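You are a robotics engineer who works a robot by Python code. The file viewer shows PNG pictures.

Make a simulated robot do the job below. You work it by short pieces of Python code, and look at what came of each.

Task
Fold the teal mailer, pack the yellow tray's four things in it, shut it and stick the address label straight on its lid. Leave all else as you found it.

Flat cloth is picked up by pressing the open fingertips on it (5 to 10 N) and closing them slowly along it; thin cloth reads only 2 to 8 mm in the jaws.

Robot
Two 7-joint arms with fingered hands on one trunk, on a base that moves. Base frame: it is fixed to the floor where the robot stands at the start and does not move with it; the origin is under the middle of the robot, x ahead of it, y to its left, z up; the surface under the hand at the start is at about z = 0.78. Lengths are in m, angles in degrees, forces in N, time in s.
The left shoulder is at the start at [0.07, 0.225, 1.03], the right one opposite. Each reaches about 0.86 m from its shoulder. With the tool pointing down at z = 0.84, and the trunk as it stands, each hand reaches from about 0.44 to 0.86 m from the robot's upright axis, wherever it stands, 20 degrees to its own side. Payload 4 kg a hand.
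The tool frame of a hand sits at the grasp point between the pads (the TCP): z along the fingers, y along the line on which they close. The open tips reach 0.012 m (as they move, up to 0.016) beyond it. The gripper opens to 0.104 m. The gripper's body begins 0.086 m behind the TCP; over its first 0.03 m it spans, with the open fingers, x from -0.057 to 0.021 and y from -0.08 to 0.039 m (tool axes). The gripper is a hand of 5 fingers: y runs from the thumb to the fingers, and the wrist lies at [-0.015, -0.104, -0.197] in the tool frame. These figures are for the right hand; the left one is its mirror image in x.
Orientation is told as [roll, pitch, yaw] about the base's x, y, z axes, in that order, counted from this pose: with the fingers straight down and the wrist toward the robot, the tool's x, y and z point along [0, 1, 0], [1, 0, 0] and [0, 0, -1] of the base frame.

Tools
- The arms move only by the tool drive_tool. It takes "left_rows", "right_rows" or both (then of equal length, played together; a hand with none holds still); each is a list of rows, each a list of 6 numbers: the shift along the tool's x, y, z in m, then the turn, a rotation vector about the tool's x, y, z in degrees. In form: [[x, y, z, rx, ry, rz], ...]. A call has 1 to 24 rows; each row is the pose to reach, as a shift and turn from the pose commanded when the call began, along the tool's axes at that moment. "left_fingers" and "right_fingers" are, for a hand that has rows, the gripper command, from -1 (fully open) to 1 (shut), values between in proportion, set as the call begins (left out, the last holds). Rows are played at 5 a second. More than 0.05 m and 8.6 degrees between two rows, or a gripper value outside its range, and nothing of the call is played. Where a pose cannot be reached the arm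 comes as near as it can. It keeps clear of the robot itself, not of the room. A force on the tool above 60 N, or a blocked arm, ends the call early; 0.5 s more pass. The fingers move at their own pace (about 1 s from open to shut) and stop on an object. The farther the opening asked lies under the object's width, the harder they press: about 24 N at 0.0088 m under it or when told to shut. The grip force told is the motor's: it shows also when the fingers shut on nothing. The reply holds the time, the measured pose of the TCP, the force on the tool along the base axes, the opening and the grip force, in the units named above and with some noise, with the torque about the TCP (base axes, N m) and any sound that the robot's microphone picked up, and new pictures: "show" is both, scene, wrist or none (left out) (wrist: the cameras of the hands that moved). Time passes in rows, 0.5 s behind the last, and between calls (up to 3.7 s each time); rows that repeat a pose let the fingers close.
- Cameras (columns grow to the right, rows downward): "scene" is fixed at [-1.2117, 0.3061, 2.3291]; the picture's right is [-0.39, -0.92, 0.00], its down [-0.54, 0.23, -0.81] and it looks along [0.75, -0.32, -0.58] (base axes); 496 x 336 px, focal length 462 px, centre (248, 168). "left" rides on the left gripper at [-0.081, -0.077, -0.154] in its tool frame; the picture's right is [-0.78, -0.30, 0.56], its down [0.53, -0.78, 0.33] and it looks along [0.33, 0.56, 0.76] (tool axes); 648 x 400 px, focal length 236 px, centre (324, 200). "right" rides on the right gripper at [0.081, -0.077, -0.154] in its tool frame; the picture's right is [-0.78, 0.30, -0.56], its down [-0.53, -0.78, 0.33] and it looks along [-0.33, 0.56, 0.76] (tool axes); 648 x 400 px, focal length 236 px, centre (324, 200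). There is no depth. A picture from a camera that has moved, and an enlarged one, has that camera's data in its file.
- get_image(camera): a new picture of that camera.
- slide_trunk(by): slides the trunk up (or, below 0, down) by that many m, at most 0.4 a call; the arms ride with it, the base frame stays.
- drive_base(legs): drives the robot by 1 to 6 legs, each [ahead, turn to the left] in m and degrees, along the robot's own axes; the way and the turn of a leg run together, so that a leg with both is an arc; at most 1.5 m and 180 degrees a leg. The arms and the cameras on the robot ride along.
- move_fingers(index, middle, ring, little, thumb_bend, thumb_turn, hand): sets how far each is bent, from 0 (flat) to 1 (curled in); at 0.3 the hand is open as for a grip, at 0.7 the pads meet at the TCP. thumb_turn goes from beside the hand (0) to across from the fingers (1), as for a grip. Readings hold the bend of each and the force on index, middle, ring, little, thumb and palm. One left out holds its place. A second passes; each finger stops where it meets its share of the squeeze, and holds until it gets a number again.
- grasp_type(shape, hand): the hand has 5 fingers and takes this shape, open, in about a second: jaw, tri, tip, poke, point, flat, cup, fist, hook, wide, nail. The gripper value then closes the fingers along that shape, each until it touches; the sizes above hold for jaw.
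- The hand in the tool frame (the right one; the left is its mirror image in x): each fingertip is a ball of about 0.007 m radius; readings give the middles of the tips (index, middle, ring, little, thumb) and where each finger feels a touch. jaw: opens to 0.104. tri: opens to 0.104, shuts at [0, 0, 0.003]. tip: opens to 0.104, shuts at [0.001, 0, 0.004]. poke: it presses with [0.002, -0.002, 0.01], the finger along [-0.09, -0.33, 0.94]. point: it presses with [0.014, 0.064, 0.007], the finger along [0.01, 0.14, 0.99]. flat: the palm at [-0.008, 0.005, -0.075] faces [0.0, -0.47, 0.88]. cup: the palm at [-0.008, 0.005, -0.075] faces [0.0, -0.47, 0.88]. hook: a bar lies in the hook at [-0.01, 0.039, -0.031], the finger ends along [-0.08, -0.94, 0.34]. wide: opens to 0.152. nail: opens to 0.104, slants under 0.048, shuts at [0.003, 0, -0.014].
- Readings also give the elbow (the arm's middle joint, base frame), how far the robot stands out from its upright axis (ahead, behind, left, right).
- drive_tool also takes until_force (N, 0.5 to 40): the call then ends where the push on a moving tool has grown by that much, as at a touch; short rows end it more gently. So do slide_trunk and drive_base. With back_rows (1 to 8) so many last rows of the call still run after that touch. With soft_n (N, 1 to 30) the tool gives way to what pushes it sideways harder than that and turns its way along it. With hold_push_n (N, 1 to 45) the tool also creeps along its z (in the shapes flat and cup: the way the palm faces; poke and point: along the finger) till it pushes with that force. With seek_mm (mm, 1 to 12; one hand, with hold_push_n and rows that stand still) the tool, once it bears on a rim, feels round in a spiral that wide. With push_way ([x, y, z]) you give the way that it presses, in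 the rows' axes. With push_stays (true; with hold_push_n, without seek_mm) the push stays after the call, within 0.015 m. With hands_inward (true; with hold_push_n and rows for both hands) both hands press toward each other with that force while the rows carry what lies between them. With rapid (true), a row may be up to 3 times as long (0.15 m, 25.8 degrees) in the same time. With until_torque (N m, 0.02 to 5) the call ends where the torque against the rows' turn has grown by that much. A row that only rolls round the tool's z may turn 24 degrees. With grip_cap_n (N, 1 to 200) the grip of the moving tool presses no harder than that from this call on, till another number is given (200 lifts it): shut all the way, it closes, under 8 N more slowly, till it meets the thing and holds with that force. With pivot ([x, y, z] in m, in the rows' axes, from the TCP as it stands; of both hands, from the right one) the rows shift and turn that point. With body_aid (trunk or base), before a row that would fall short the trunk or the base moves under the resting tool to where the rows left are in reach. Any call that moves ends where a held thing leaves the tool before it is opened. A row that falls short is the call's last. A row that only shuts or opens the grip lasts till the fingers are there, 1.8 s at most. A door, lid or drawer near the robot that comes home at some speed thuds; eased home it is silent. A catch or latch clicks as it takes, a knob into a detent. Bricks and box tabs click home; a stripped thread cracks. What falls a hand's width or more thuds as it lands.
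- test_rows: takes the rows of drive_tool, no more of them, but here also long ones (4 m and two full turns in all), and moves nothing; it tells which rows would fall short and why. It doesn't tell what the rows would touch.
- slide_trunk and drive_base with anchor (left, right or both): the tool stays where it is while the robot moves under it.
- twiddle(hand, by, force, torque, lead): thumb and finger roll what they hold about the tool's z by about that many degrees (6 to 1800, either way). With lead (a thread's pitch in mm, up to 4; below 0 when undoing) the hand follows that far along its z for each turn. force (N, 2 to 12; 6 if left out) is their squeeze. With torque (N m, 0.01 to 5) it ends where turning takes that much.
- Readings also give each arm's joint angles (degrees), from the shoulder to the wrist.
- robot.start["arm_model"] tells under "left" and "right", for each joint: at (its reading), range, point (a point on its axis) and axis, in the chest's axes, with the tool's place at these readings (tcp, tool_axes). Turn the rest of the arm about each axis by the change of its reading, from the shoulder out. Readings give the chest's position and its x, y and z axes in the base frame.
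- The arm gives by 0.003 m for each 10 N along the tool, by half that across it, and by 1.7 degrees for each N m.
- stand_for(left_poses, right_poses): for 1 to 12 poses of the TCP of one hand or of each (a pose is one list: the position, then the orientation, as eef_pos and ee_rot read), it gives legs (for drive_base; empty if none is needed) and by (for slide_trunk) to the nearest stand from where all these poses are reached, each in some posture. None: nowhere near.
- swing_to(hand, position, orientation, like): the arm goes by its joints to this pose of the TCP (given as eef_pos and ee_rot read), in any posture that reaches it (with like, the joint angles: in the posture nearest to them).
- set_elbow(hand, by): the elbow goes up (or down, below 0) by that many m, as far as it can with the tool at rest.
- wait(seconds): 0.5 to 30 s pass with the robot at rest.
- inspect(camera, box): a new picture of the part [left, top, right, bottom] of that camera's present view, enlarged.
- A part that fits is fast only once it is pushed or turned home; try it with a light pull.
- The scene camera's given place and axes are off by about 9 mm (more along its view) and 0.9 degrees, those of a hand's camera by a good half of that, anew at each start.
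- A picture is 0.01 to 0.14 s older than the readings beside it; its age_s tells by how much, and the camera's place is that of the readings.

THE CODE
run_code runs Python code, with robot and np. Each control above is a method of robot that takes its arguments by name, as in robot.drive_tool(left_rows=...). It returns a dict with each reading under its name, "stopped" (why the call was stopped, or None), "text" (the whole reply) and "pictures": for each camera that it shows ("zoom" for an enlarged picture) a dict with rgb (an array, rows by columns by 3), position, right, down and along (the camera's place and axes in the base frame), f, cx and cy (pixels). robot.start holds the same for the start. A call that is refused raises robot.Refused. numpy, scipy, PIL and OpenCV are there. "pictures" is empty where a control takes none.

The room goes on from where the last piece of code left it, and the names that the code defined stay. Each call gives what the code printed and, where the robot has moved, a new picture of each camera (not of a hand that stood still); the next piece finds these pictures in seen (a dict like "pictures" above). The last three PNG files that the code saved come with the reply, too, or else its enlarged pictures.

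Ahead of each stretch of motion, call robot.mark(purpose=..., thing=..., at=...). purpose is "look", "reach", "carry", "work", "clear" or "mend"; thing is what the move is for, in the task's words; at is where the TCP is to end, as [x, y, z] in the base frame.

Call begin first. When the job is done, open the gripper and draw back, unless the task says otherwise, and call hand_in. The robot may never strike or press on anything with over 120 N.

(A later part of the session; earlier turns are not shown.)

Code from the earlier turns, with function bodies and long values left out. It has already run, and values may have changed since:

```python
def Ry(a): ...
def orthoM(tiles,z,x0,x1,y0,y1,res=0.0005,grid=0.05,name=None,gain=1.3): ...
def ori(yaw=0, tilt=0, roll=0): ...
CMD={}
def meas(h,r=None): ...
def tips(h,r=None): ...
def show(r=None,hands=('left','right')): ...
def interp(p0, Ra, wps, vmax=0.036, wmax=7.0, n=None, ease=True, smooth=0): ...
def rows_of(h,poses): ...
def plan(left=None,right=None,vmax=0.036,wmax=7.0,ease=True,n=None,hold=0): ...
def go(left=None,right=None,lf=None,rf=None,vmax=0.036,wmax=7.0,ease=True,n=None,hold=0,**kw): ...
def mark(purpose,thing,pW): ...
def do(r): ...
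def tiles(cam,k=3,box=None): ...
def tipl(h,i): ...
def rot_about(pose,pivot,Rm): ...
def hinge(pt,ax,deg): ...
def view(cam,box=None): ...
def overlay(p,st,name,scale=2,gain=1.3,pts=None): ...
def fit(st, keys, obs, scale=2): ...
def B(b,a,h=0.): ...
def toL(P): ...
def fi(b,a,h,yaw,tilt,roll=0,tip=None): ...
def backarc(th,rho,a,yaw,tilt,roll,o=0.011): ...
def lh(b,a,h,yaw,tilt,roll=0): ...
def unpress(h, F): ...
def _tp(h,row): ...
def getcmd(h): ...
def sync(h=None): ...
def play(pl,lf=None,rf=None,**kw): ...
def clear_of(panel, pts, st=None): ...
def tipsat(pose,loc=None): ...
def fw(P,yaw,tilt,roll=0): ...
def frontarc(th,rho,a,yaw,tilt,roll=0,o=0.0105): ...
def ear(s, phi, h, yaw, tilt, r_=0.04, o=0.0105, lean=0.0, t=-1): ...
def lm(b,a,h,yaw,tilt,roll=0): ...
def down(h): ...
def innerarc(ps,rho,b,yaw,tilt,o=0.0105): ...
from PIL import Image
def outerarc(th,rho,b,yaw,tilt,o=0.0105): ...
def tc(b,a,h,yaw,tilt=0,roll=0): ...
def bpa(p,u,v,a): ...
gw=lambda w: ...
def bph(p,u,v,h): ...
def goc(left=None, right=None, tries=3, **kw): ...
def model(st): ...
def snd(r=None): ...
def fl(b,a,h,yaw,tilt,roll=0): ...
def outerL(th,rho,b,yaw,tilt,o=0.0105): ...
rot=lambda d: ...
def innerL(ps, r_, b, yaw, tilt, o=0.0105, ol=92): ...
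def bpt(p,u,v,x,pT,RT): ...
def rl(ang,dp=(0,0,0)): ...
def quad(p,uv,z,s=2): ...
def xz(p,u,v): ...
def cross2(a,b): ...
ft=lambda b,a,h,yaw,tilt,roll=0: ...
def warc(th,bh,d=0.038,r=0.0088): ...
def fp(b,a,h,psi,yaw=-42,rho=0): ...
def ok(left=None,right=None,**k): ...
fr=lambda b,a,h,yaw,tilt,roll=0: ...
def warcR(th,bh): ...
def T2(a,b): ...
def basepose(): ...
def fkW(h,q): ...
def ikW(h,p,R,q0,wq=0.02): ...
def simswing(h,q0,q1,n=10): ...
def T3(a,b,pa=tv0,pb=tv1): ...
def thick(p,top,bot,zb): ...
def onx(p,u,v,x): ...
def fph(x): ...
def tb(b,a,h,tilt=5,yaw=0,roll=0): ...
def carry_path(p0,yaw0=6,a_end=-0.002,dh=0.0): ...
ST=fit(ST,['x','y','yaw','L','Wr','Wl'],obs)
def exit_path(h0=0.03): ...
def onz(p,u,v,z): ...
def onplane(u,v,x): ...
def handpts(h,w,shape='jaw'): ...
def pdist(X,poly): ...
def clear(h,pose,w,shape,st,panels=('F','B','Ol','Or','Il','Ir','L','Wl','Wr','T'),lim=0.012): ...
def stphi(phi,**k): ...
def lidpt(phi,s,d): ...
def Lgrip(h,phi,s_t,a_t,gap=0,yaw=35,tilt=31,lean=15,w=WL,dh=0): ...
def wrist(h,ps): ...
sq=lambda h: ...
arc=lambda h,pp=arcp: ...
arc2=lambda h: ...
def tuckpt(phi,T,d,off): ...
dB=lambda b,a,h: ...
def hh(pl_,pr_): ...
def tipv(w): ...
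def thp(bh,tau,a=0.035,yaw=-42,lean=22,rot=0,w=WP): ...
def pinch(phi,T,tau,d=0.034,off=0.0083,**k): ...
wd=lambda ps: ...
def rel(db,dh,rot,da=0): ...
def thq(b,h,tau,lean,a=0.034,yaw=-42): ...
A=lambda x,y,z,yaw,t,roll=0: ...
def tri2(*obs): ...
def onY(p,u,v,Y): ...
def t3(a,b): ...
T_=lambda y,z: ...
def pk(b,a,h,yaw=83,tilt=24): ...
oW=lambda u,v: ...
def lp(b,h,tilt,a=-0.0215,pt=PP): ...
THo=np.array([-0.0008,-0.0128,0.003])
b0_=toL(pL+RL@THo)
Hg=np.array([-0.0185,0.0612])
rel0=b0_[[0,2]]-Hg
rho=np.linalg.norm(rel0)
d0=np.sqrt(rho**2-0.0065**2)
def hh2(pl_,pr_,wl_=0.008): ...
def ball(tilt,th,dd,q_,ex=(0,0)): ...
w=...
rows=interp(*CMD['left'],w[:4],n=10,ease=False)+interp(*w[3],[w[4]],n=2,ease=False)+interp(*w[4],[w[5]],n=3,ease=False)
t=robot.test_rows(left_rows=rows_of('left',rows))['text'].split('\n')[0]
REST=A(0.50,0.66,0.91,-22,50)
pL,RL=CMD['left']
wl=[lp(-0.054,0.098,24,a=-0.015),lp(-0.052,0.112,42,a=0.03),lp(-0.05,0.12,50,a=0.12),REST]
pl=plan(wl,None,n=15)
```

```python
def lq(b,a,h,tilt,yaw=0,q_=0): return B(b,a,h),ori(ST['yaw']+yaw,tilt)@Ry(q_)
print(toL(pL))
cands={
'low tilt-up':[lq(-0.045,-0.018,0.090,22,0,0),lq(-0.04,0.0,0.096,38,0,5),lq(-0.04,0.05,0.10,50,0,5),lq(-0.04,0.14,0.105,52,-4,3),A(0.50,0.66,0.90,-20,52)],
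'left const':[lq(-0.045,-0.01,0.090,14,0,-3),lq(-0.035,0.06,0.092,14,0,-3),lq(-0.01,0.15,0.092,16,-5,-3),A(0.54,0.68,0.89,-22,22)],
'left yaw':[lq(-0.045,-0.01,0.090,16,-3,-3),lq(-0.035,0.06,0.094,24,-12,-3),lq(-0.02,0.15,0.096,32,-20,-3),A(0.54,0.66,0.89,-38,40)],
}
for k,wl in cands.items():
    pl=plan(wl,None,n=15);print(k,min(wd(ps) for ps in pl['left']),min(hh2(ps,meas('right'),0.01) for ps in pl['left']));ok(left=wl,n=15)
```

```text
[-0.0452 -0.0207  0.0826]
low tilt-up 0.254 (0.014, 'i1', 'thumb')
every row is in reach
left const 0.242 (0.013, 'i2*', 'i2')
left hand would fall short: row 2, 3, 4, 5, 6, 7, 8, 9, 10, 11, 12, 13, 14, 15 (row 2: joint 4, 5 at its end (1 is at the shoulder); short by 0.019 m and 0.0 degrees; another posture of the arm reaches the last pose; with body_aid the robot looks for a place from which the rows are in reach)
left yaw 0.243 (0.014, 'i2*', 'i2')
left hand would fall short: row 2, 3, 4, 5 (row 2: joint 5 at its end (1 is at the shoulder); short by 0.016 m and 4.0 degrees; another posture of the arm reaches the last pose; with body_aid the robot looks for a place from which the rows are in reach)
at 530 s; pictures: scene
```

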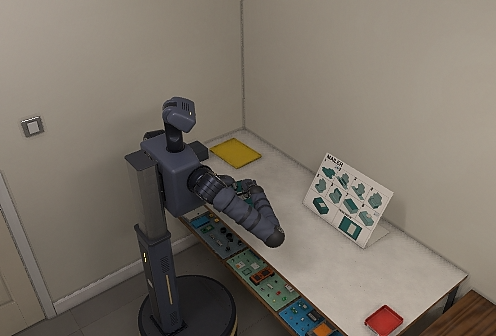

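```python
wl=cands['low tilt-up']
pl=plan(wl,None,n=15);print([clear('left',ps,0.01,'tri',ST,lim=0.009) for ps in pl['left']])
mark('clear','address label',wl[-1][0])
r=goc(left=wl,n=15);show(r)
vl=view('left');overlay(vl,None,'a.png',scale=2,gain=1.5)
vr=view('right');overlay(vr,None,'c.png')
```

```text
['', '', '', '', '', '', '', '', '', '', '', '', '', '', '']
t 535.0 stopped: None | base [0.1025 0.3966] -0.2 chest z 1.2004
left p [0.4999 0.6589 0.9003] rpy [ -0.1 -52.1 -19.7] F [-0.2  0.3  0.6] M [ 0.01  0.01 -0.02] w 0.0062 gf 0.1 ff [0.1, 0.0, 0.0, 0.1, 0.0, 0.0]
    q [-27.1, 80.3, -33.4, 127.8, 89.7, 49.4, -40.1] elbow [0.1585 0.944  1.1347]
right p [0.5154 0.4142 0.8533] rpy [  0.1 -24.4  67.7] F [-2.3  0.6 11. ] M [0.05 0.07 0.01] w 0.0 gf 0.1 ff [11.5, 0.0, 0.0, 0.0, 0.1, 0.0]
    q [36.8, 41.9, -69.4, 117.3, 49.0, -29.4, -0.4] elbow [ 0.332  -0.036   0.9966]
  >> right_touch: [[0.0069, -0.0037, 0.0091], -, -, -, -]
  >> left joints allow a turn about the tool's z of: [160.0, -90.0]
at 535 s; pictures: scene, left, a.png, c.png
```

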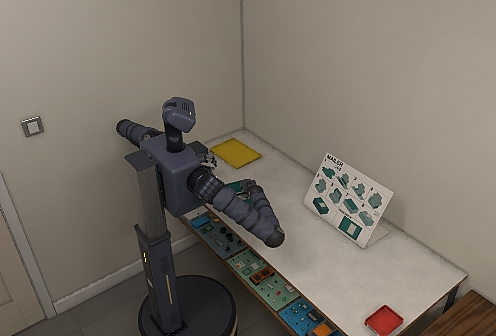

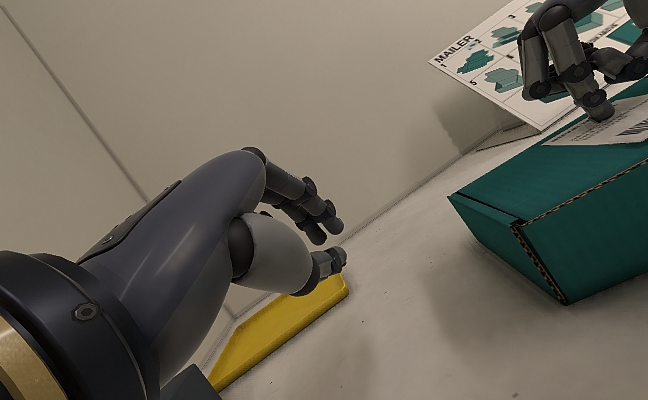

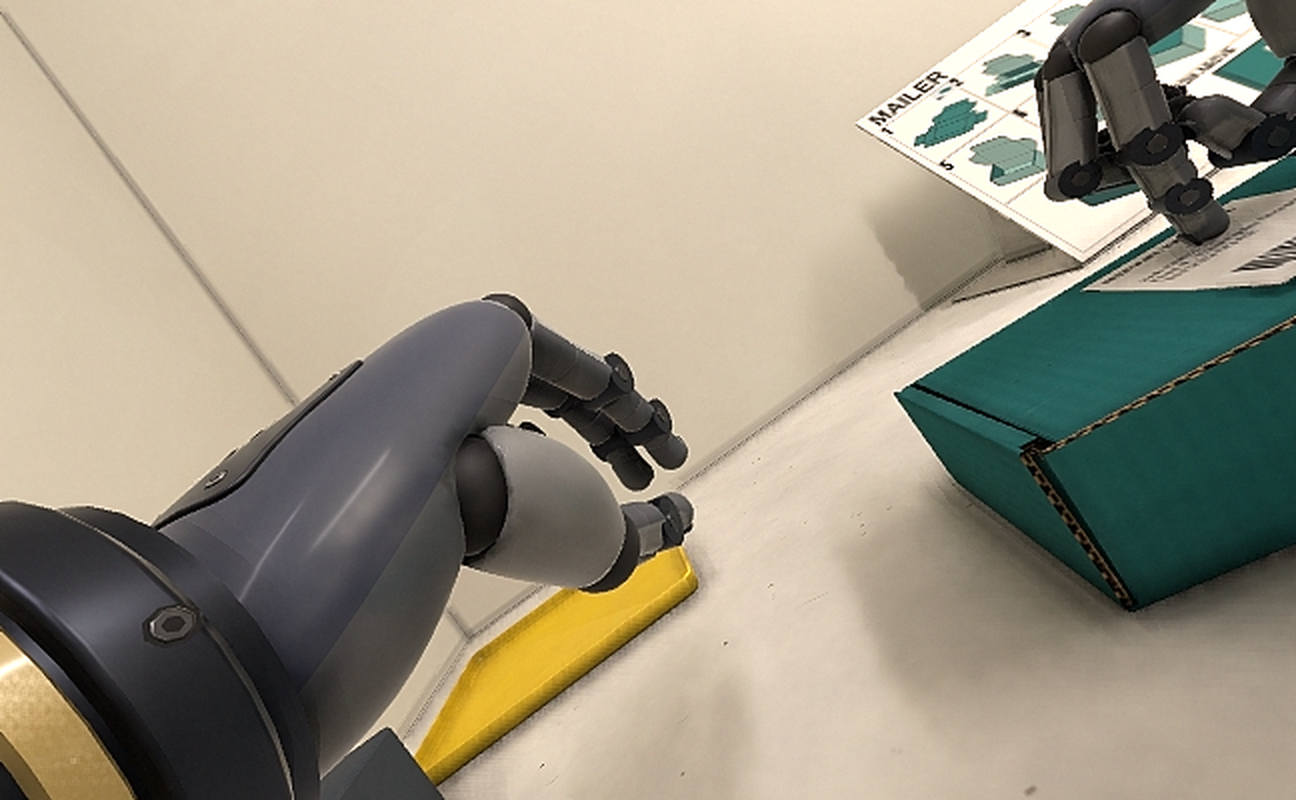

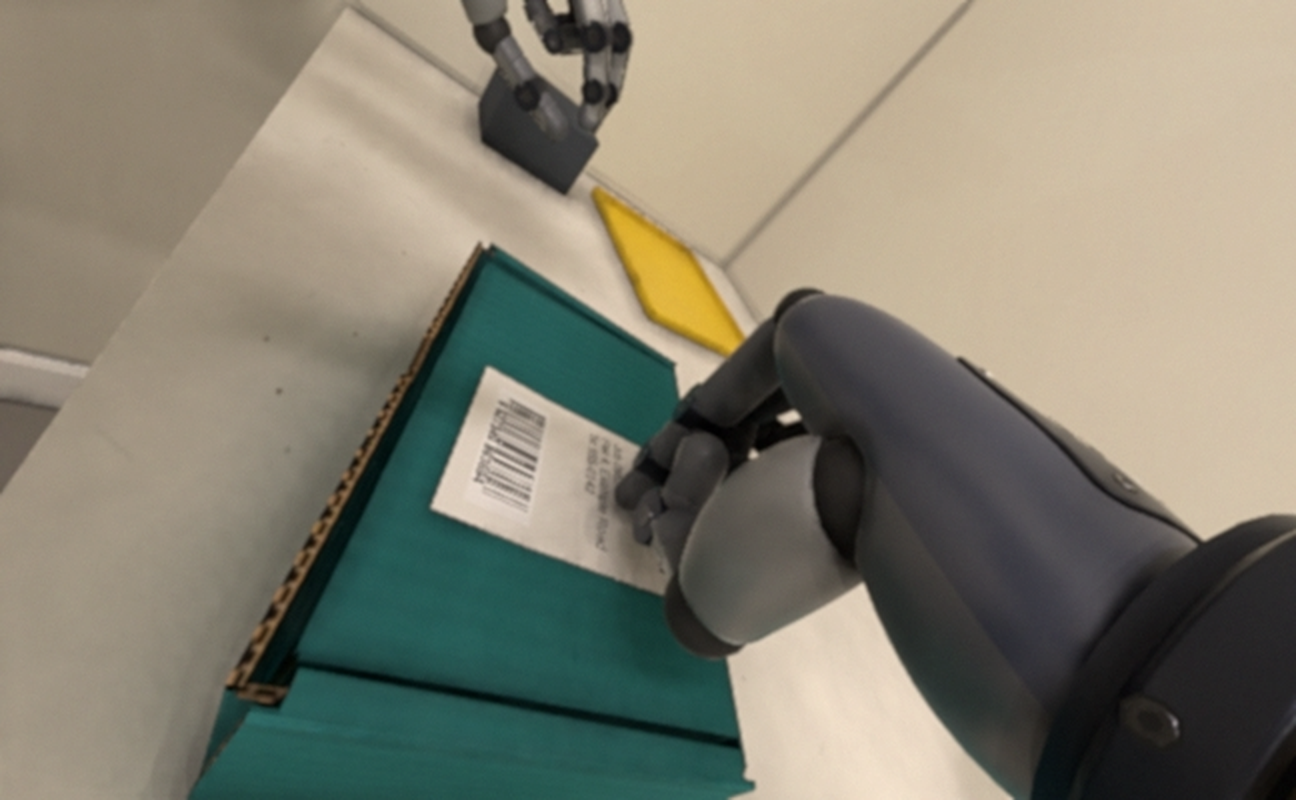

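```python
def rub(pts,n,F=8,**k):
    sync();p0r,R0r=CMD['right'];t0=toL(p0r+R0r@np.array([0.004,-0.001,0.008]));print('tip',t0)
    w=[(p0r+dB(b-t0[0],a-t0[1],(b-t0[0])*0.03),R0r) for b,a in pts]
    if not ok(right=w,n=n,ease=False): return None
    mark('work','address label on the lid (rub it down)',w[-1][0])
    return go(right=w,n=n,ease=False,hold_push_n=F,**k)
r=rub([(-0.040,-0.021),(-0.040,0.003),(0.033,0.001)],22,push_stays=True);show(r,('right',));print(toL(tips('right')[0]))
vr=view('right');overlay(vr,ST,'c.png')
```

```text
tip [ 0.0174 -0.0202  0.0577]
every row is in reach
t 539.9 stopped: None | base [0.1025 0.3966] -0.2 chest z 1.2004
right p [0.5347 0.4302 0.855 ] rpy [  0.3 -24.1  67.6] F [-3.1 -0.   7.8] M [-0.02  0.13 -0.05] w 0.0 gf 0.1 ff [7.7, 0.0, 0.0, 0.1, 0.0, 0.0]
    q [39.1, 38.0, -69.5, 113.1, 51.2, -30.7, -1.7] elbow [ 0.3469 -0.0185  0.995 ]
  >> right_touch: [[0.0067, -0.0096, 0.0055], -, -, -, -]
  >> right joints allow a turn about the tool's z of: [100.0, -270.0]
[ 0.0283 -0.0106  0.0701]
at 540 s; pictures: scene, right, c.png
```

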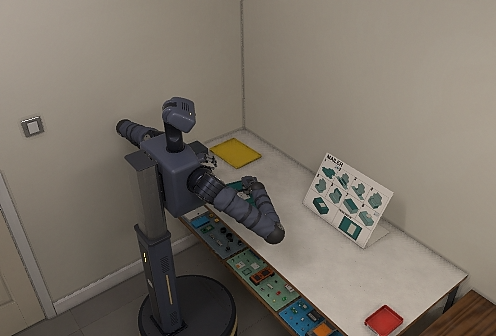

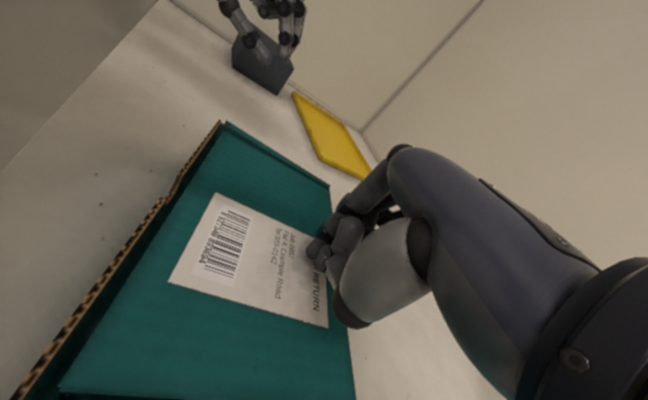

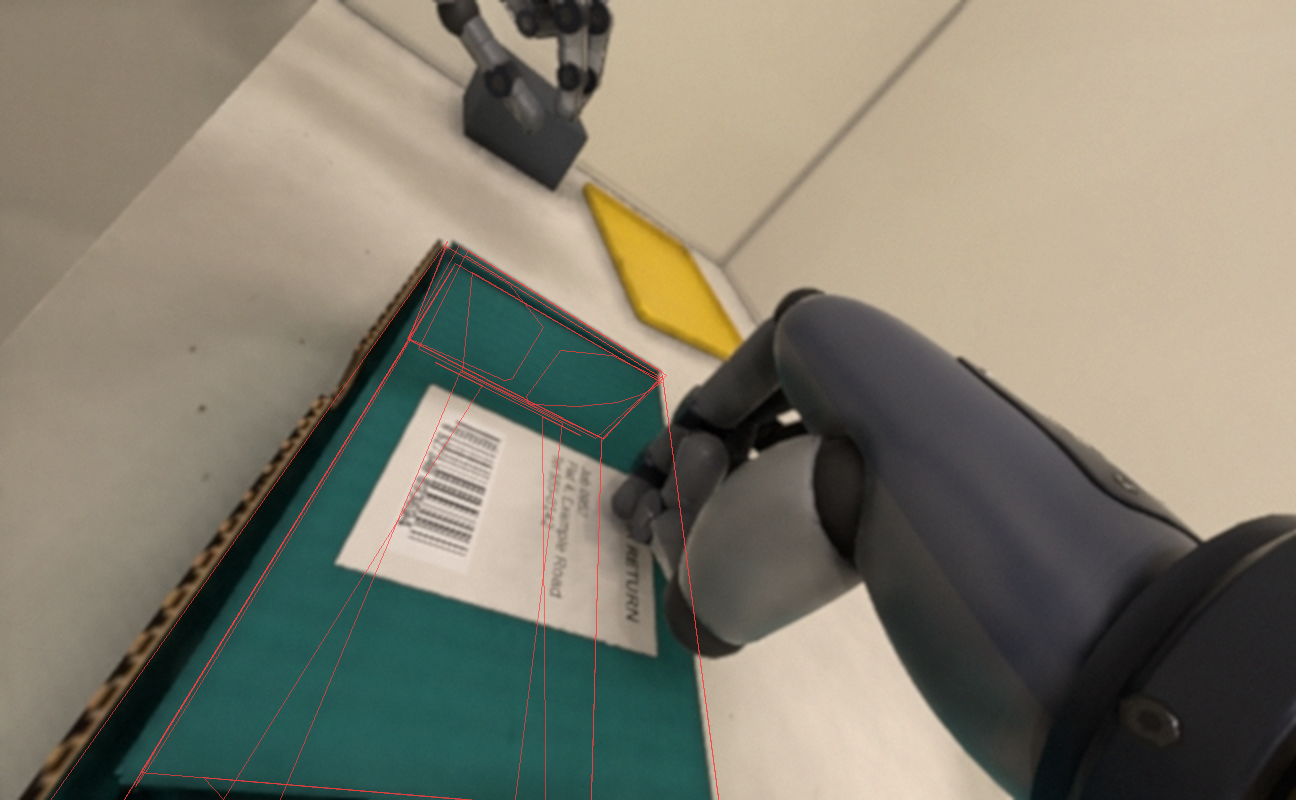

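```python
r=rub([(0.033,-0.045),(-0.043,-0.043)],18,push_stays=True);show(r,('right',));print(toL(tips('right')[0]))
sync();p0r,R0r=CMD['right']
RH=tc(0.035,-0.085,0.14,81,18)
wr=[(p0r+[0,0,0.022],R0r),RH]
if ok(right=wr,n=9):
    mark('clear','address label on the lid',RH[0])
    r=go(right=wr,n=9);show(r,('right',))
    tr=tiles('right',3);c=B(0,0,0)
    orthoM(tr,0.7825+0.062,c[0]-0.10,c[0]+0.10,c[1]-0.13,c[1]+0.13,res=0.0002,grid=0,name='c.png',gain=1.4)
    zl=view('left',[420,40,648,330]);overlay(zl,None,'a.png',scale=2,gain=1.6)
```

```text
tip [0.0328 0.0007 0.0608]
every row is in reach
t 544.0 stopped: None | base [0.1025 0.3966] -0.2 chest z 1.2009
right p [0.4535 0.4067 0.8513] rpy [ -0.3 -24.5  67.6] F [ 2.6 -0.2  8. ] M [0.05 0.03 0.  ] w 0.0 gf 0.1 ff [8.9, 0.0, 0.0, 0.0, 0.0, 0.0]
    q [25.3, 44.9, -65.4, 127.5, 36.4, -32.8, 5.0] elbow [ 0.2832 -0.0501  0.9828]
  >> right_touch: [[0.0062, -0.0016, 0.0093], -, -, -, -]
  >> right joints allow a turn about the tool's z of: [90.0, -280.0]
[-0.0422 -0.0469  0.0664]
every row is in reach
t 546.2 stopped: None | base [0.1025 0.3966] -0.2 chest z 1.2008
right p [0.513  0.3493 0.9221] rpy [  0.1 -17.9  65.7] F [-0.8 -0.7  0.2] M [ 0.01 -0.01 -0.02] w 0.0 gf 0.0 ff [0.1, 0.0, 0.1, 0.0, 0.0, 0.0]
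    q [42.5, 52.1, -61.7, 128.0, 60.3, -42.3, 1.4] elbow [ 0.3233 -0.0772  1.0475]
  >> right joints allow a turn about the tool's z of: [90.0, -210.0]
at 546 s; pictures: scene, right, c.png, a.png
```

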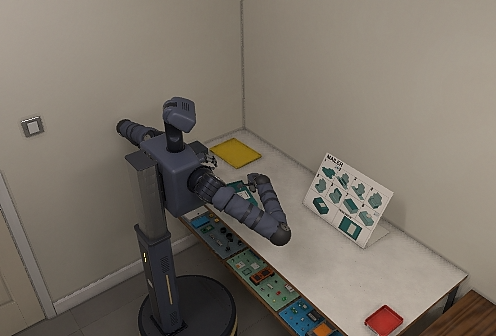

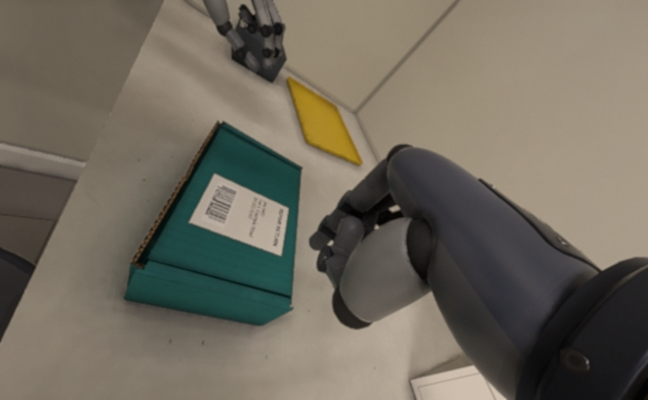

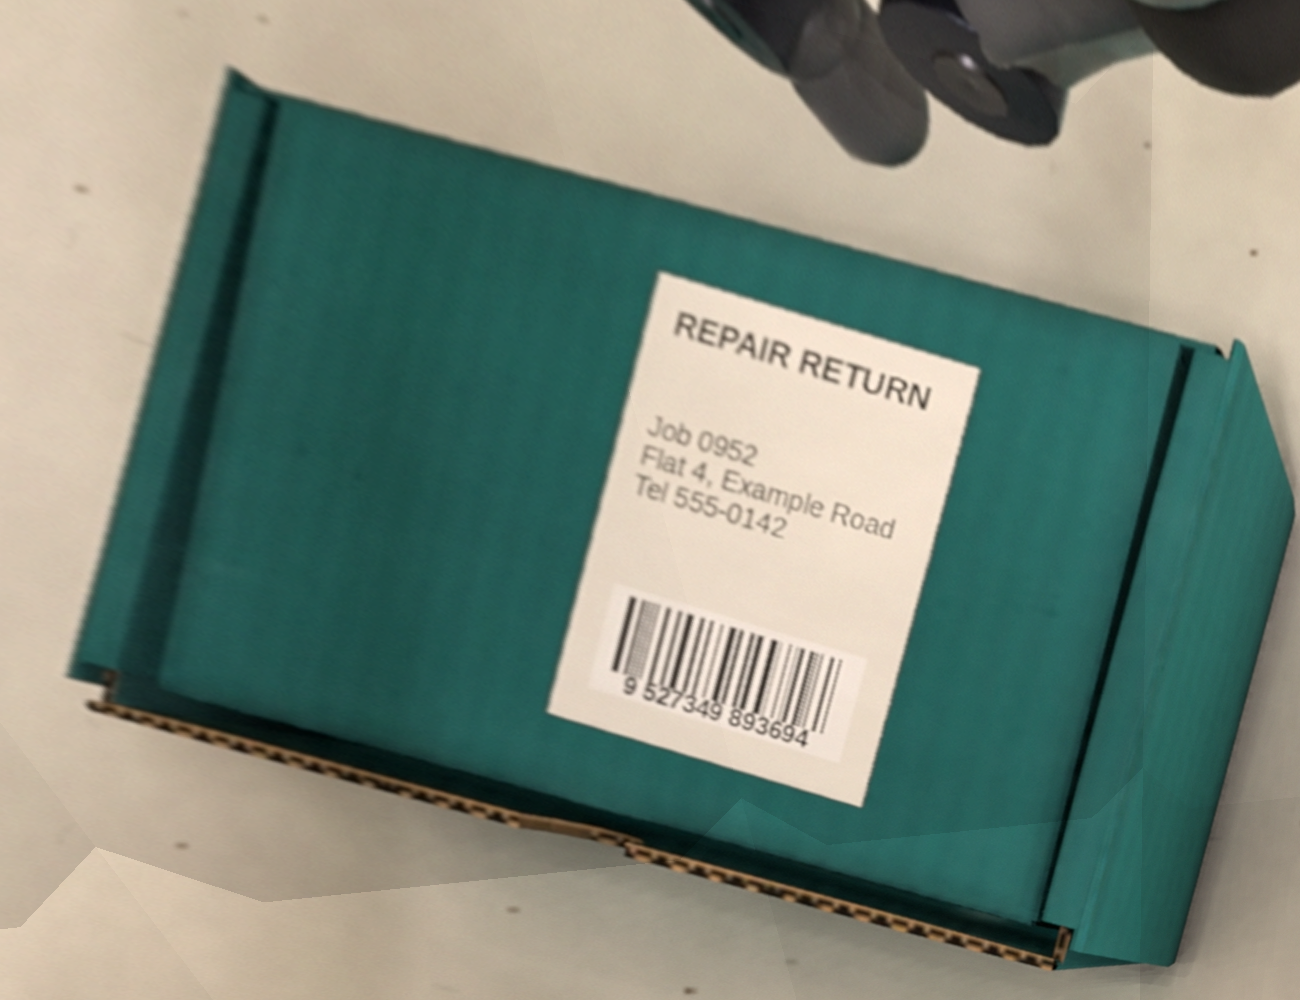

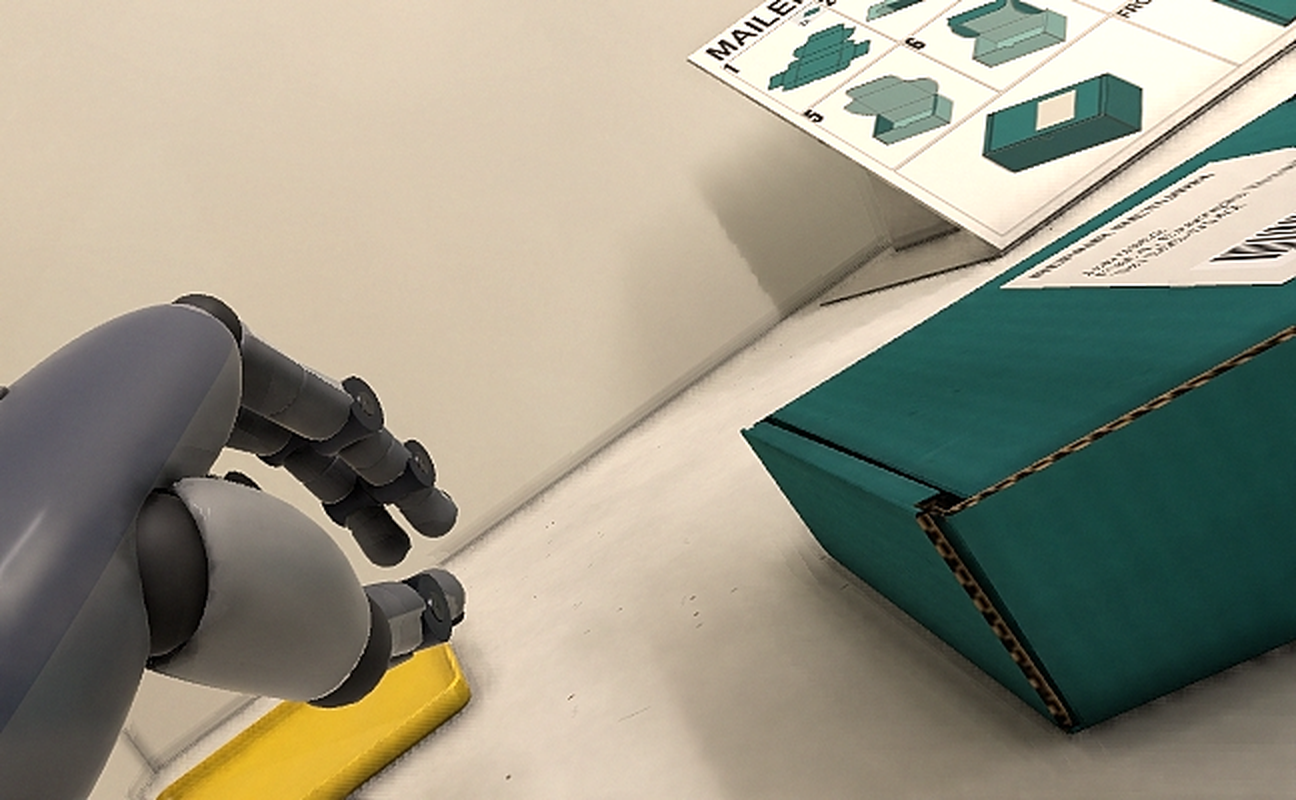

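```python
wl=[A(0.52,0.71,0.95,-20,46)];wr=[A(0.52,0.24,0.975,60,24)]
sync()
if ok(left=wl,right=wr,n=7):
    mark('clear','finished mailer',wr[0][0])
    do(robot.grasp_type(shape='jaw',hand='right'));sync()
    r=go(left=wl,right=wr,n=7,lf=-1.0,rf=-1.0);show(r)
    s0=robot.start['pictures']['scene']['rgb'];s1=robot.get_image(camera='scene')['pictures']['scene']['rgb']
    im=Image.fromarray(np.vstack([s0[110:336,150:496],s1[110:336,150:496]]));im.resize((im.width*3,im.height*3),Image.LANCZOS).save('a.png')
    zs=view('scene',[195,130,315,225]);overlay(zs,None,'b.png',scale=2,gain=1.2)
    vr=view('right',[100,20,400,300]);overlay(vr,None,'c.png')
```

```text
every row is in reach
t 549.9 stopped: None | base [0.1025 0.3966] -0.2 chest z 1.2009
left p [0.5197 0.7102 0.9495] rpy [  0.4 -46.2 -20.5] F [ 0.2  0.  -0.2] M [ 0.02 -0.01 -0.01] w 0.1037 gf 0.1 ff [0.0, 0.0, 0.0, 0.1, 0.1, 0.1]
    q [-25.1, 106.4, -35.6, 131.6, 100.8, 57.0, -27.4] elbow [0.2242 0.9398 1.269 ]
right p [0.52   0.2396 0.9749] rpy [ -0.3 -24.   59.7] F [ 0.8 -0.2  0.6] M [-0.03  0.01  0.02] w 0.0984 gf 0.0 ff [0.0, 0.1, 0.0, 0.0, 0.0, 0.1]
    q [39.8, 77.5, -54.8, 131.5, 90.3, -26.0, -19.7] elbow [ 0.2359 -0.1498  1.141 ]
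  >> left joints allow a turn about the tool's z of: [160.0, -50.0]
  >> right joints allow a turn about the tool's z of: [0.0, -190.0]
at 550 s; pictures: scene, right, left, a.png, b.png, c.png
```

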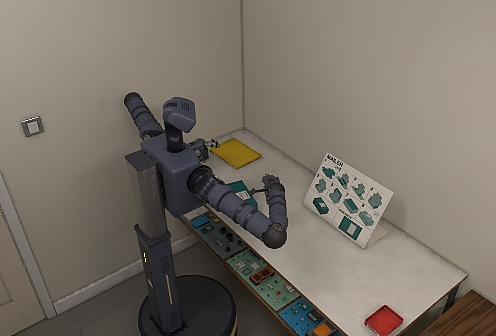

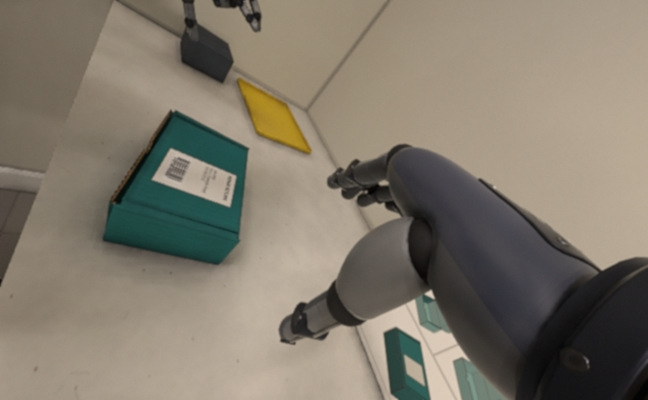

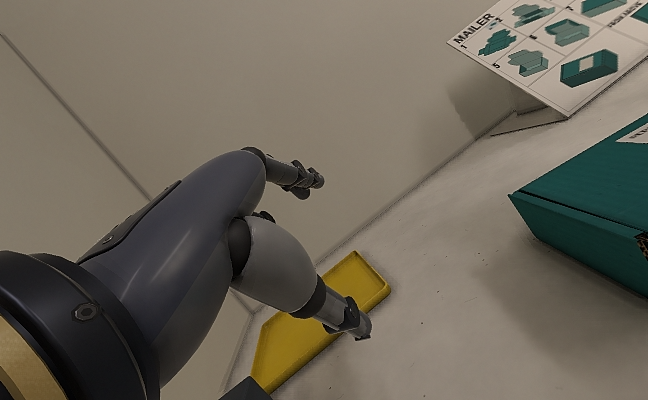

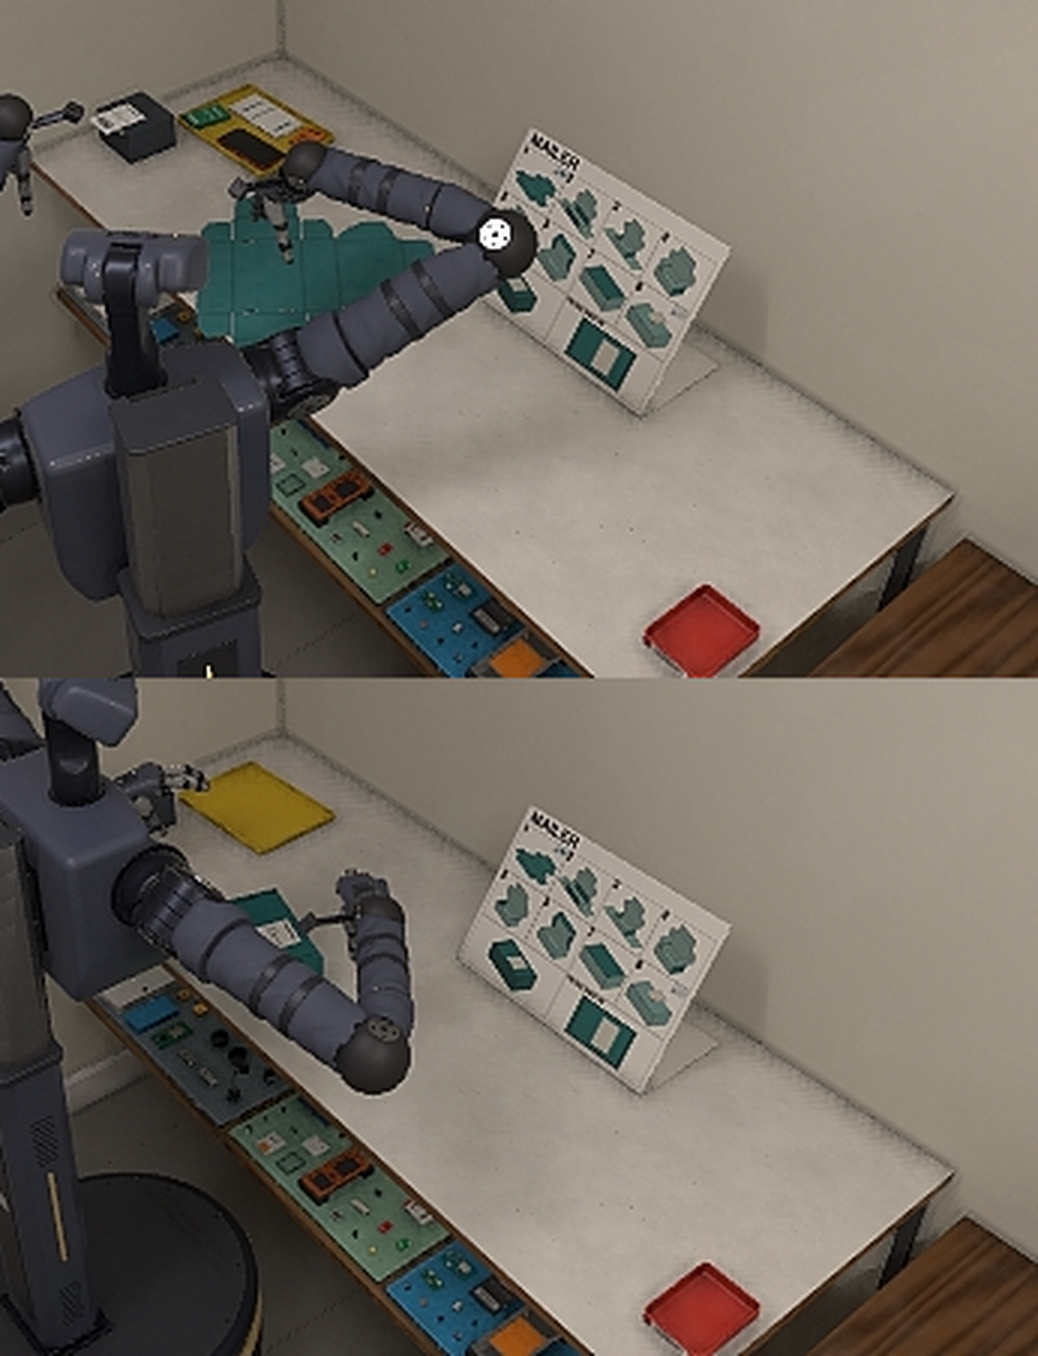

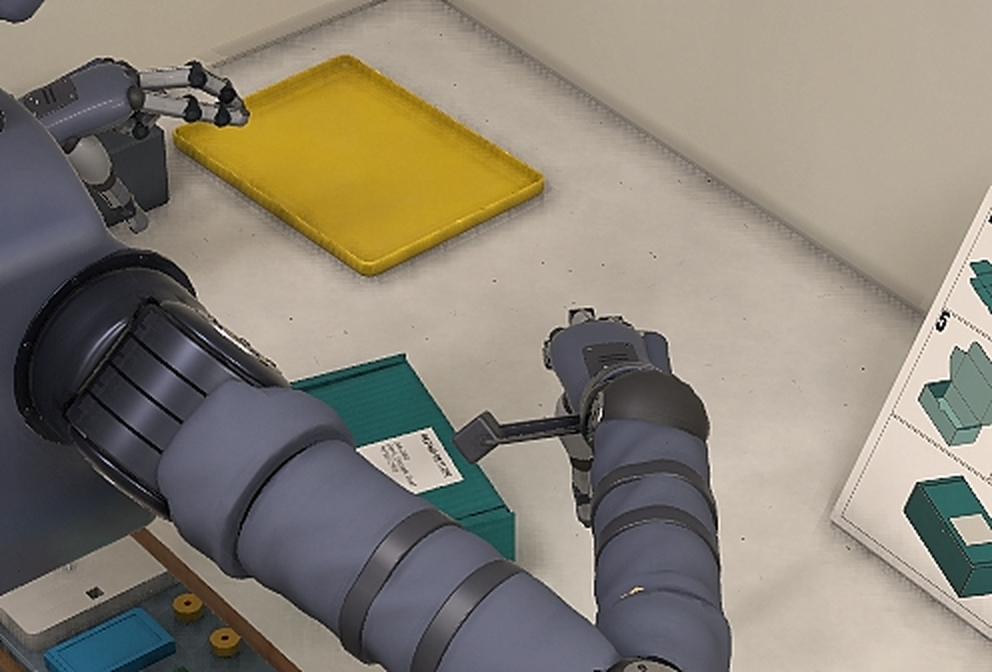

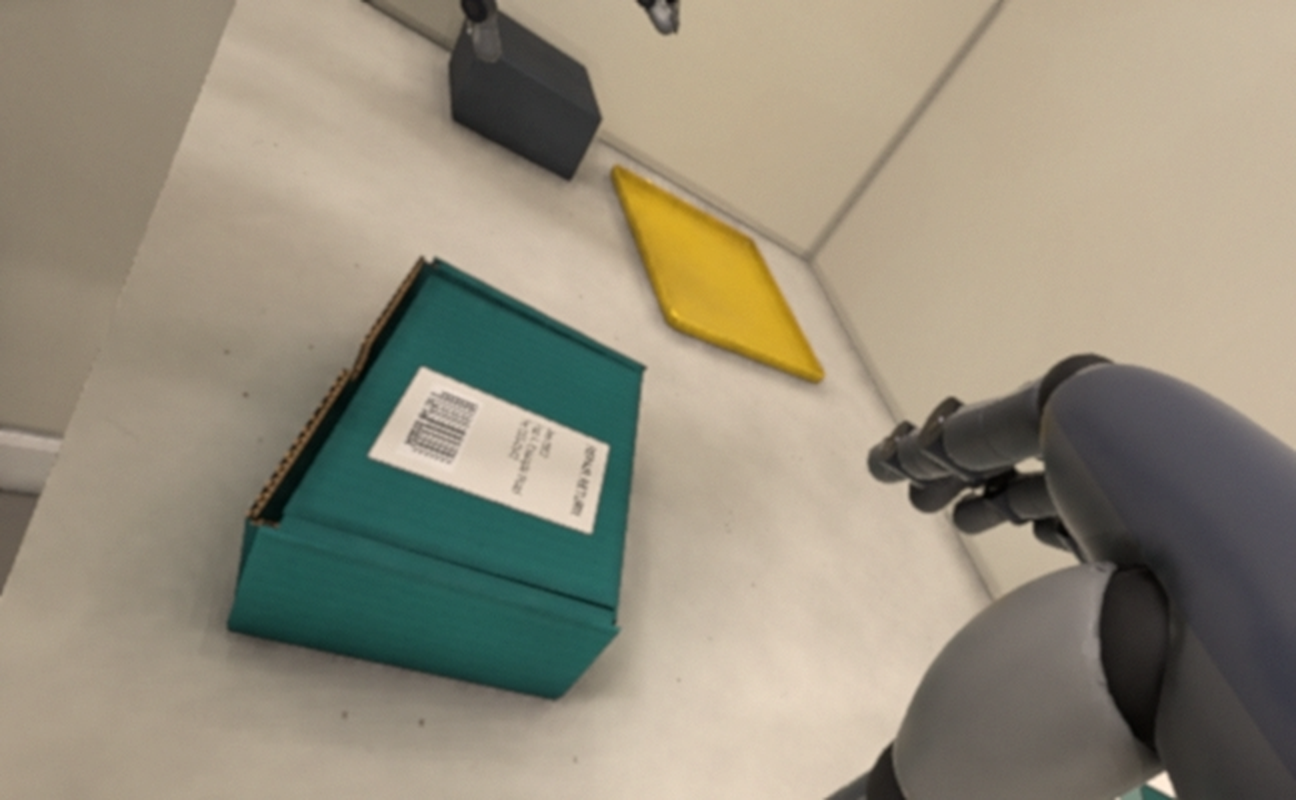

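```python
from PIL import Image
r = robot.get_image(camera="scene")
Image.fromarray(np.asarray(r["pictures"]["scene"]["rgb"]).astype(np.uint8)).resize((992,672), Image.LANCZOS).save("final_scene.png")
for c in ("left","right"):
    r = robot.get_image(camera=c)
    Image.fromarray(np.asarray(r["pictures"][c]["rgb"]).astype(np.uint8)).resize((1296,800), Image.LANCZOS).save(f"final_{c}.png")
print(r["text"][:1500])
```

```text
taken
at 550 s; pictures: final_scene.png, final_left.png, final_right.png
```

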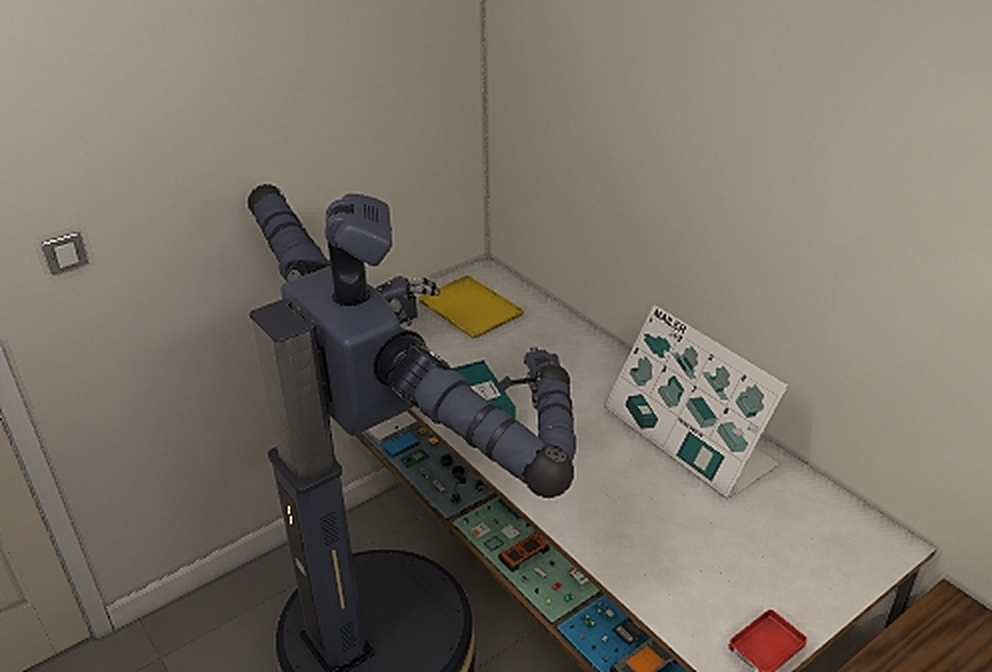

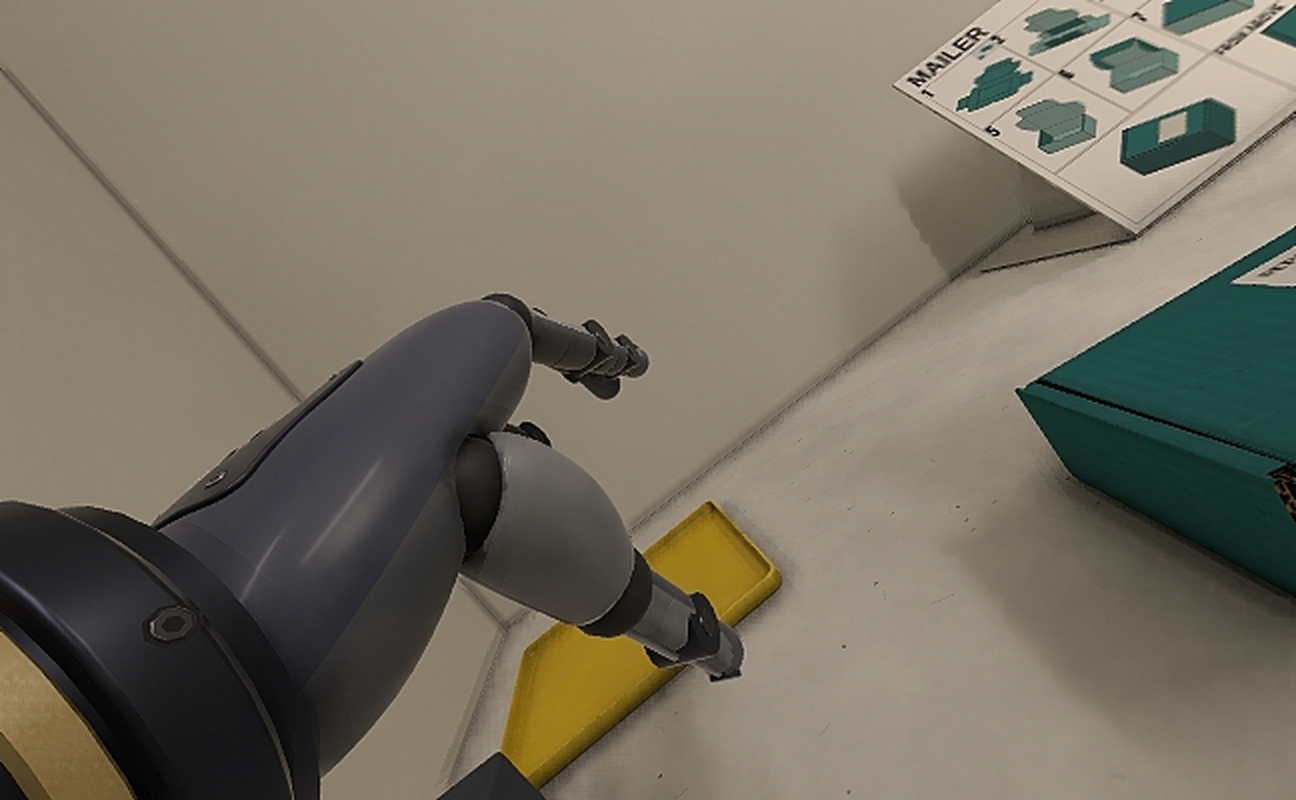

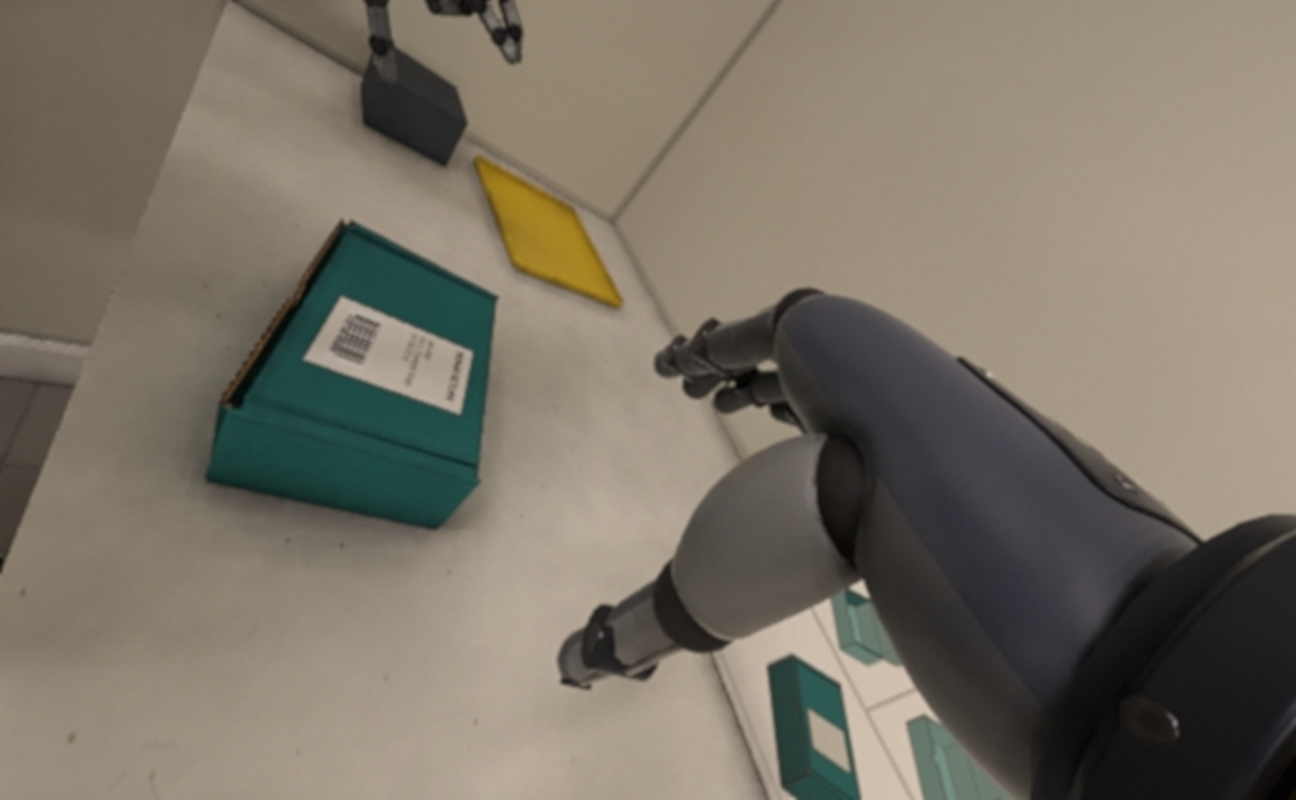

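Request:
hand_in()

```text
Handed in.
```

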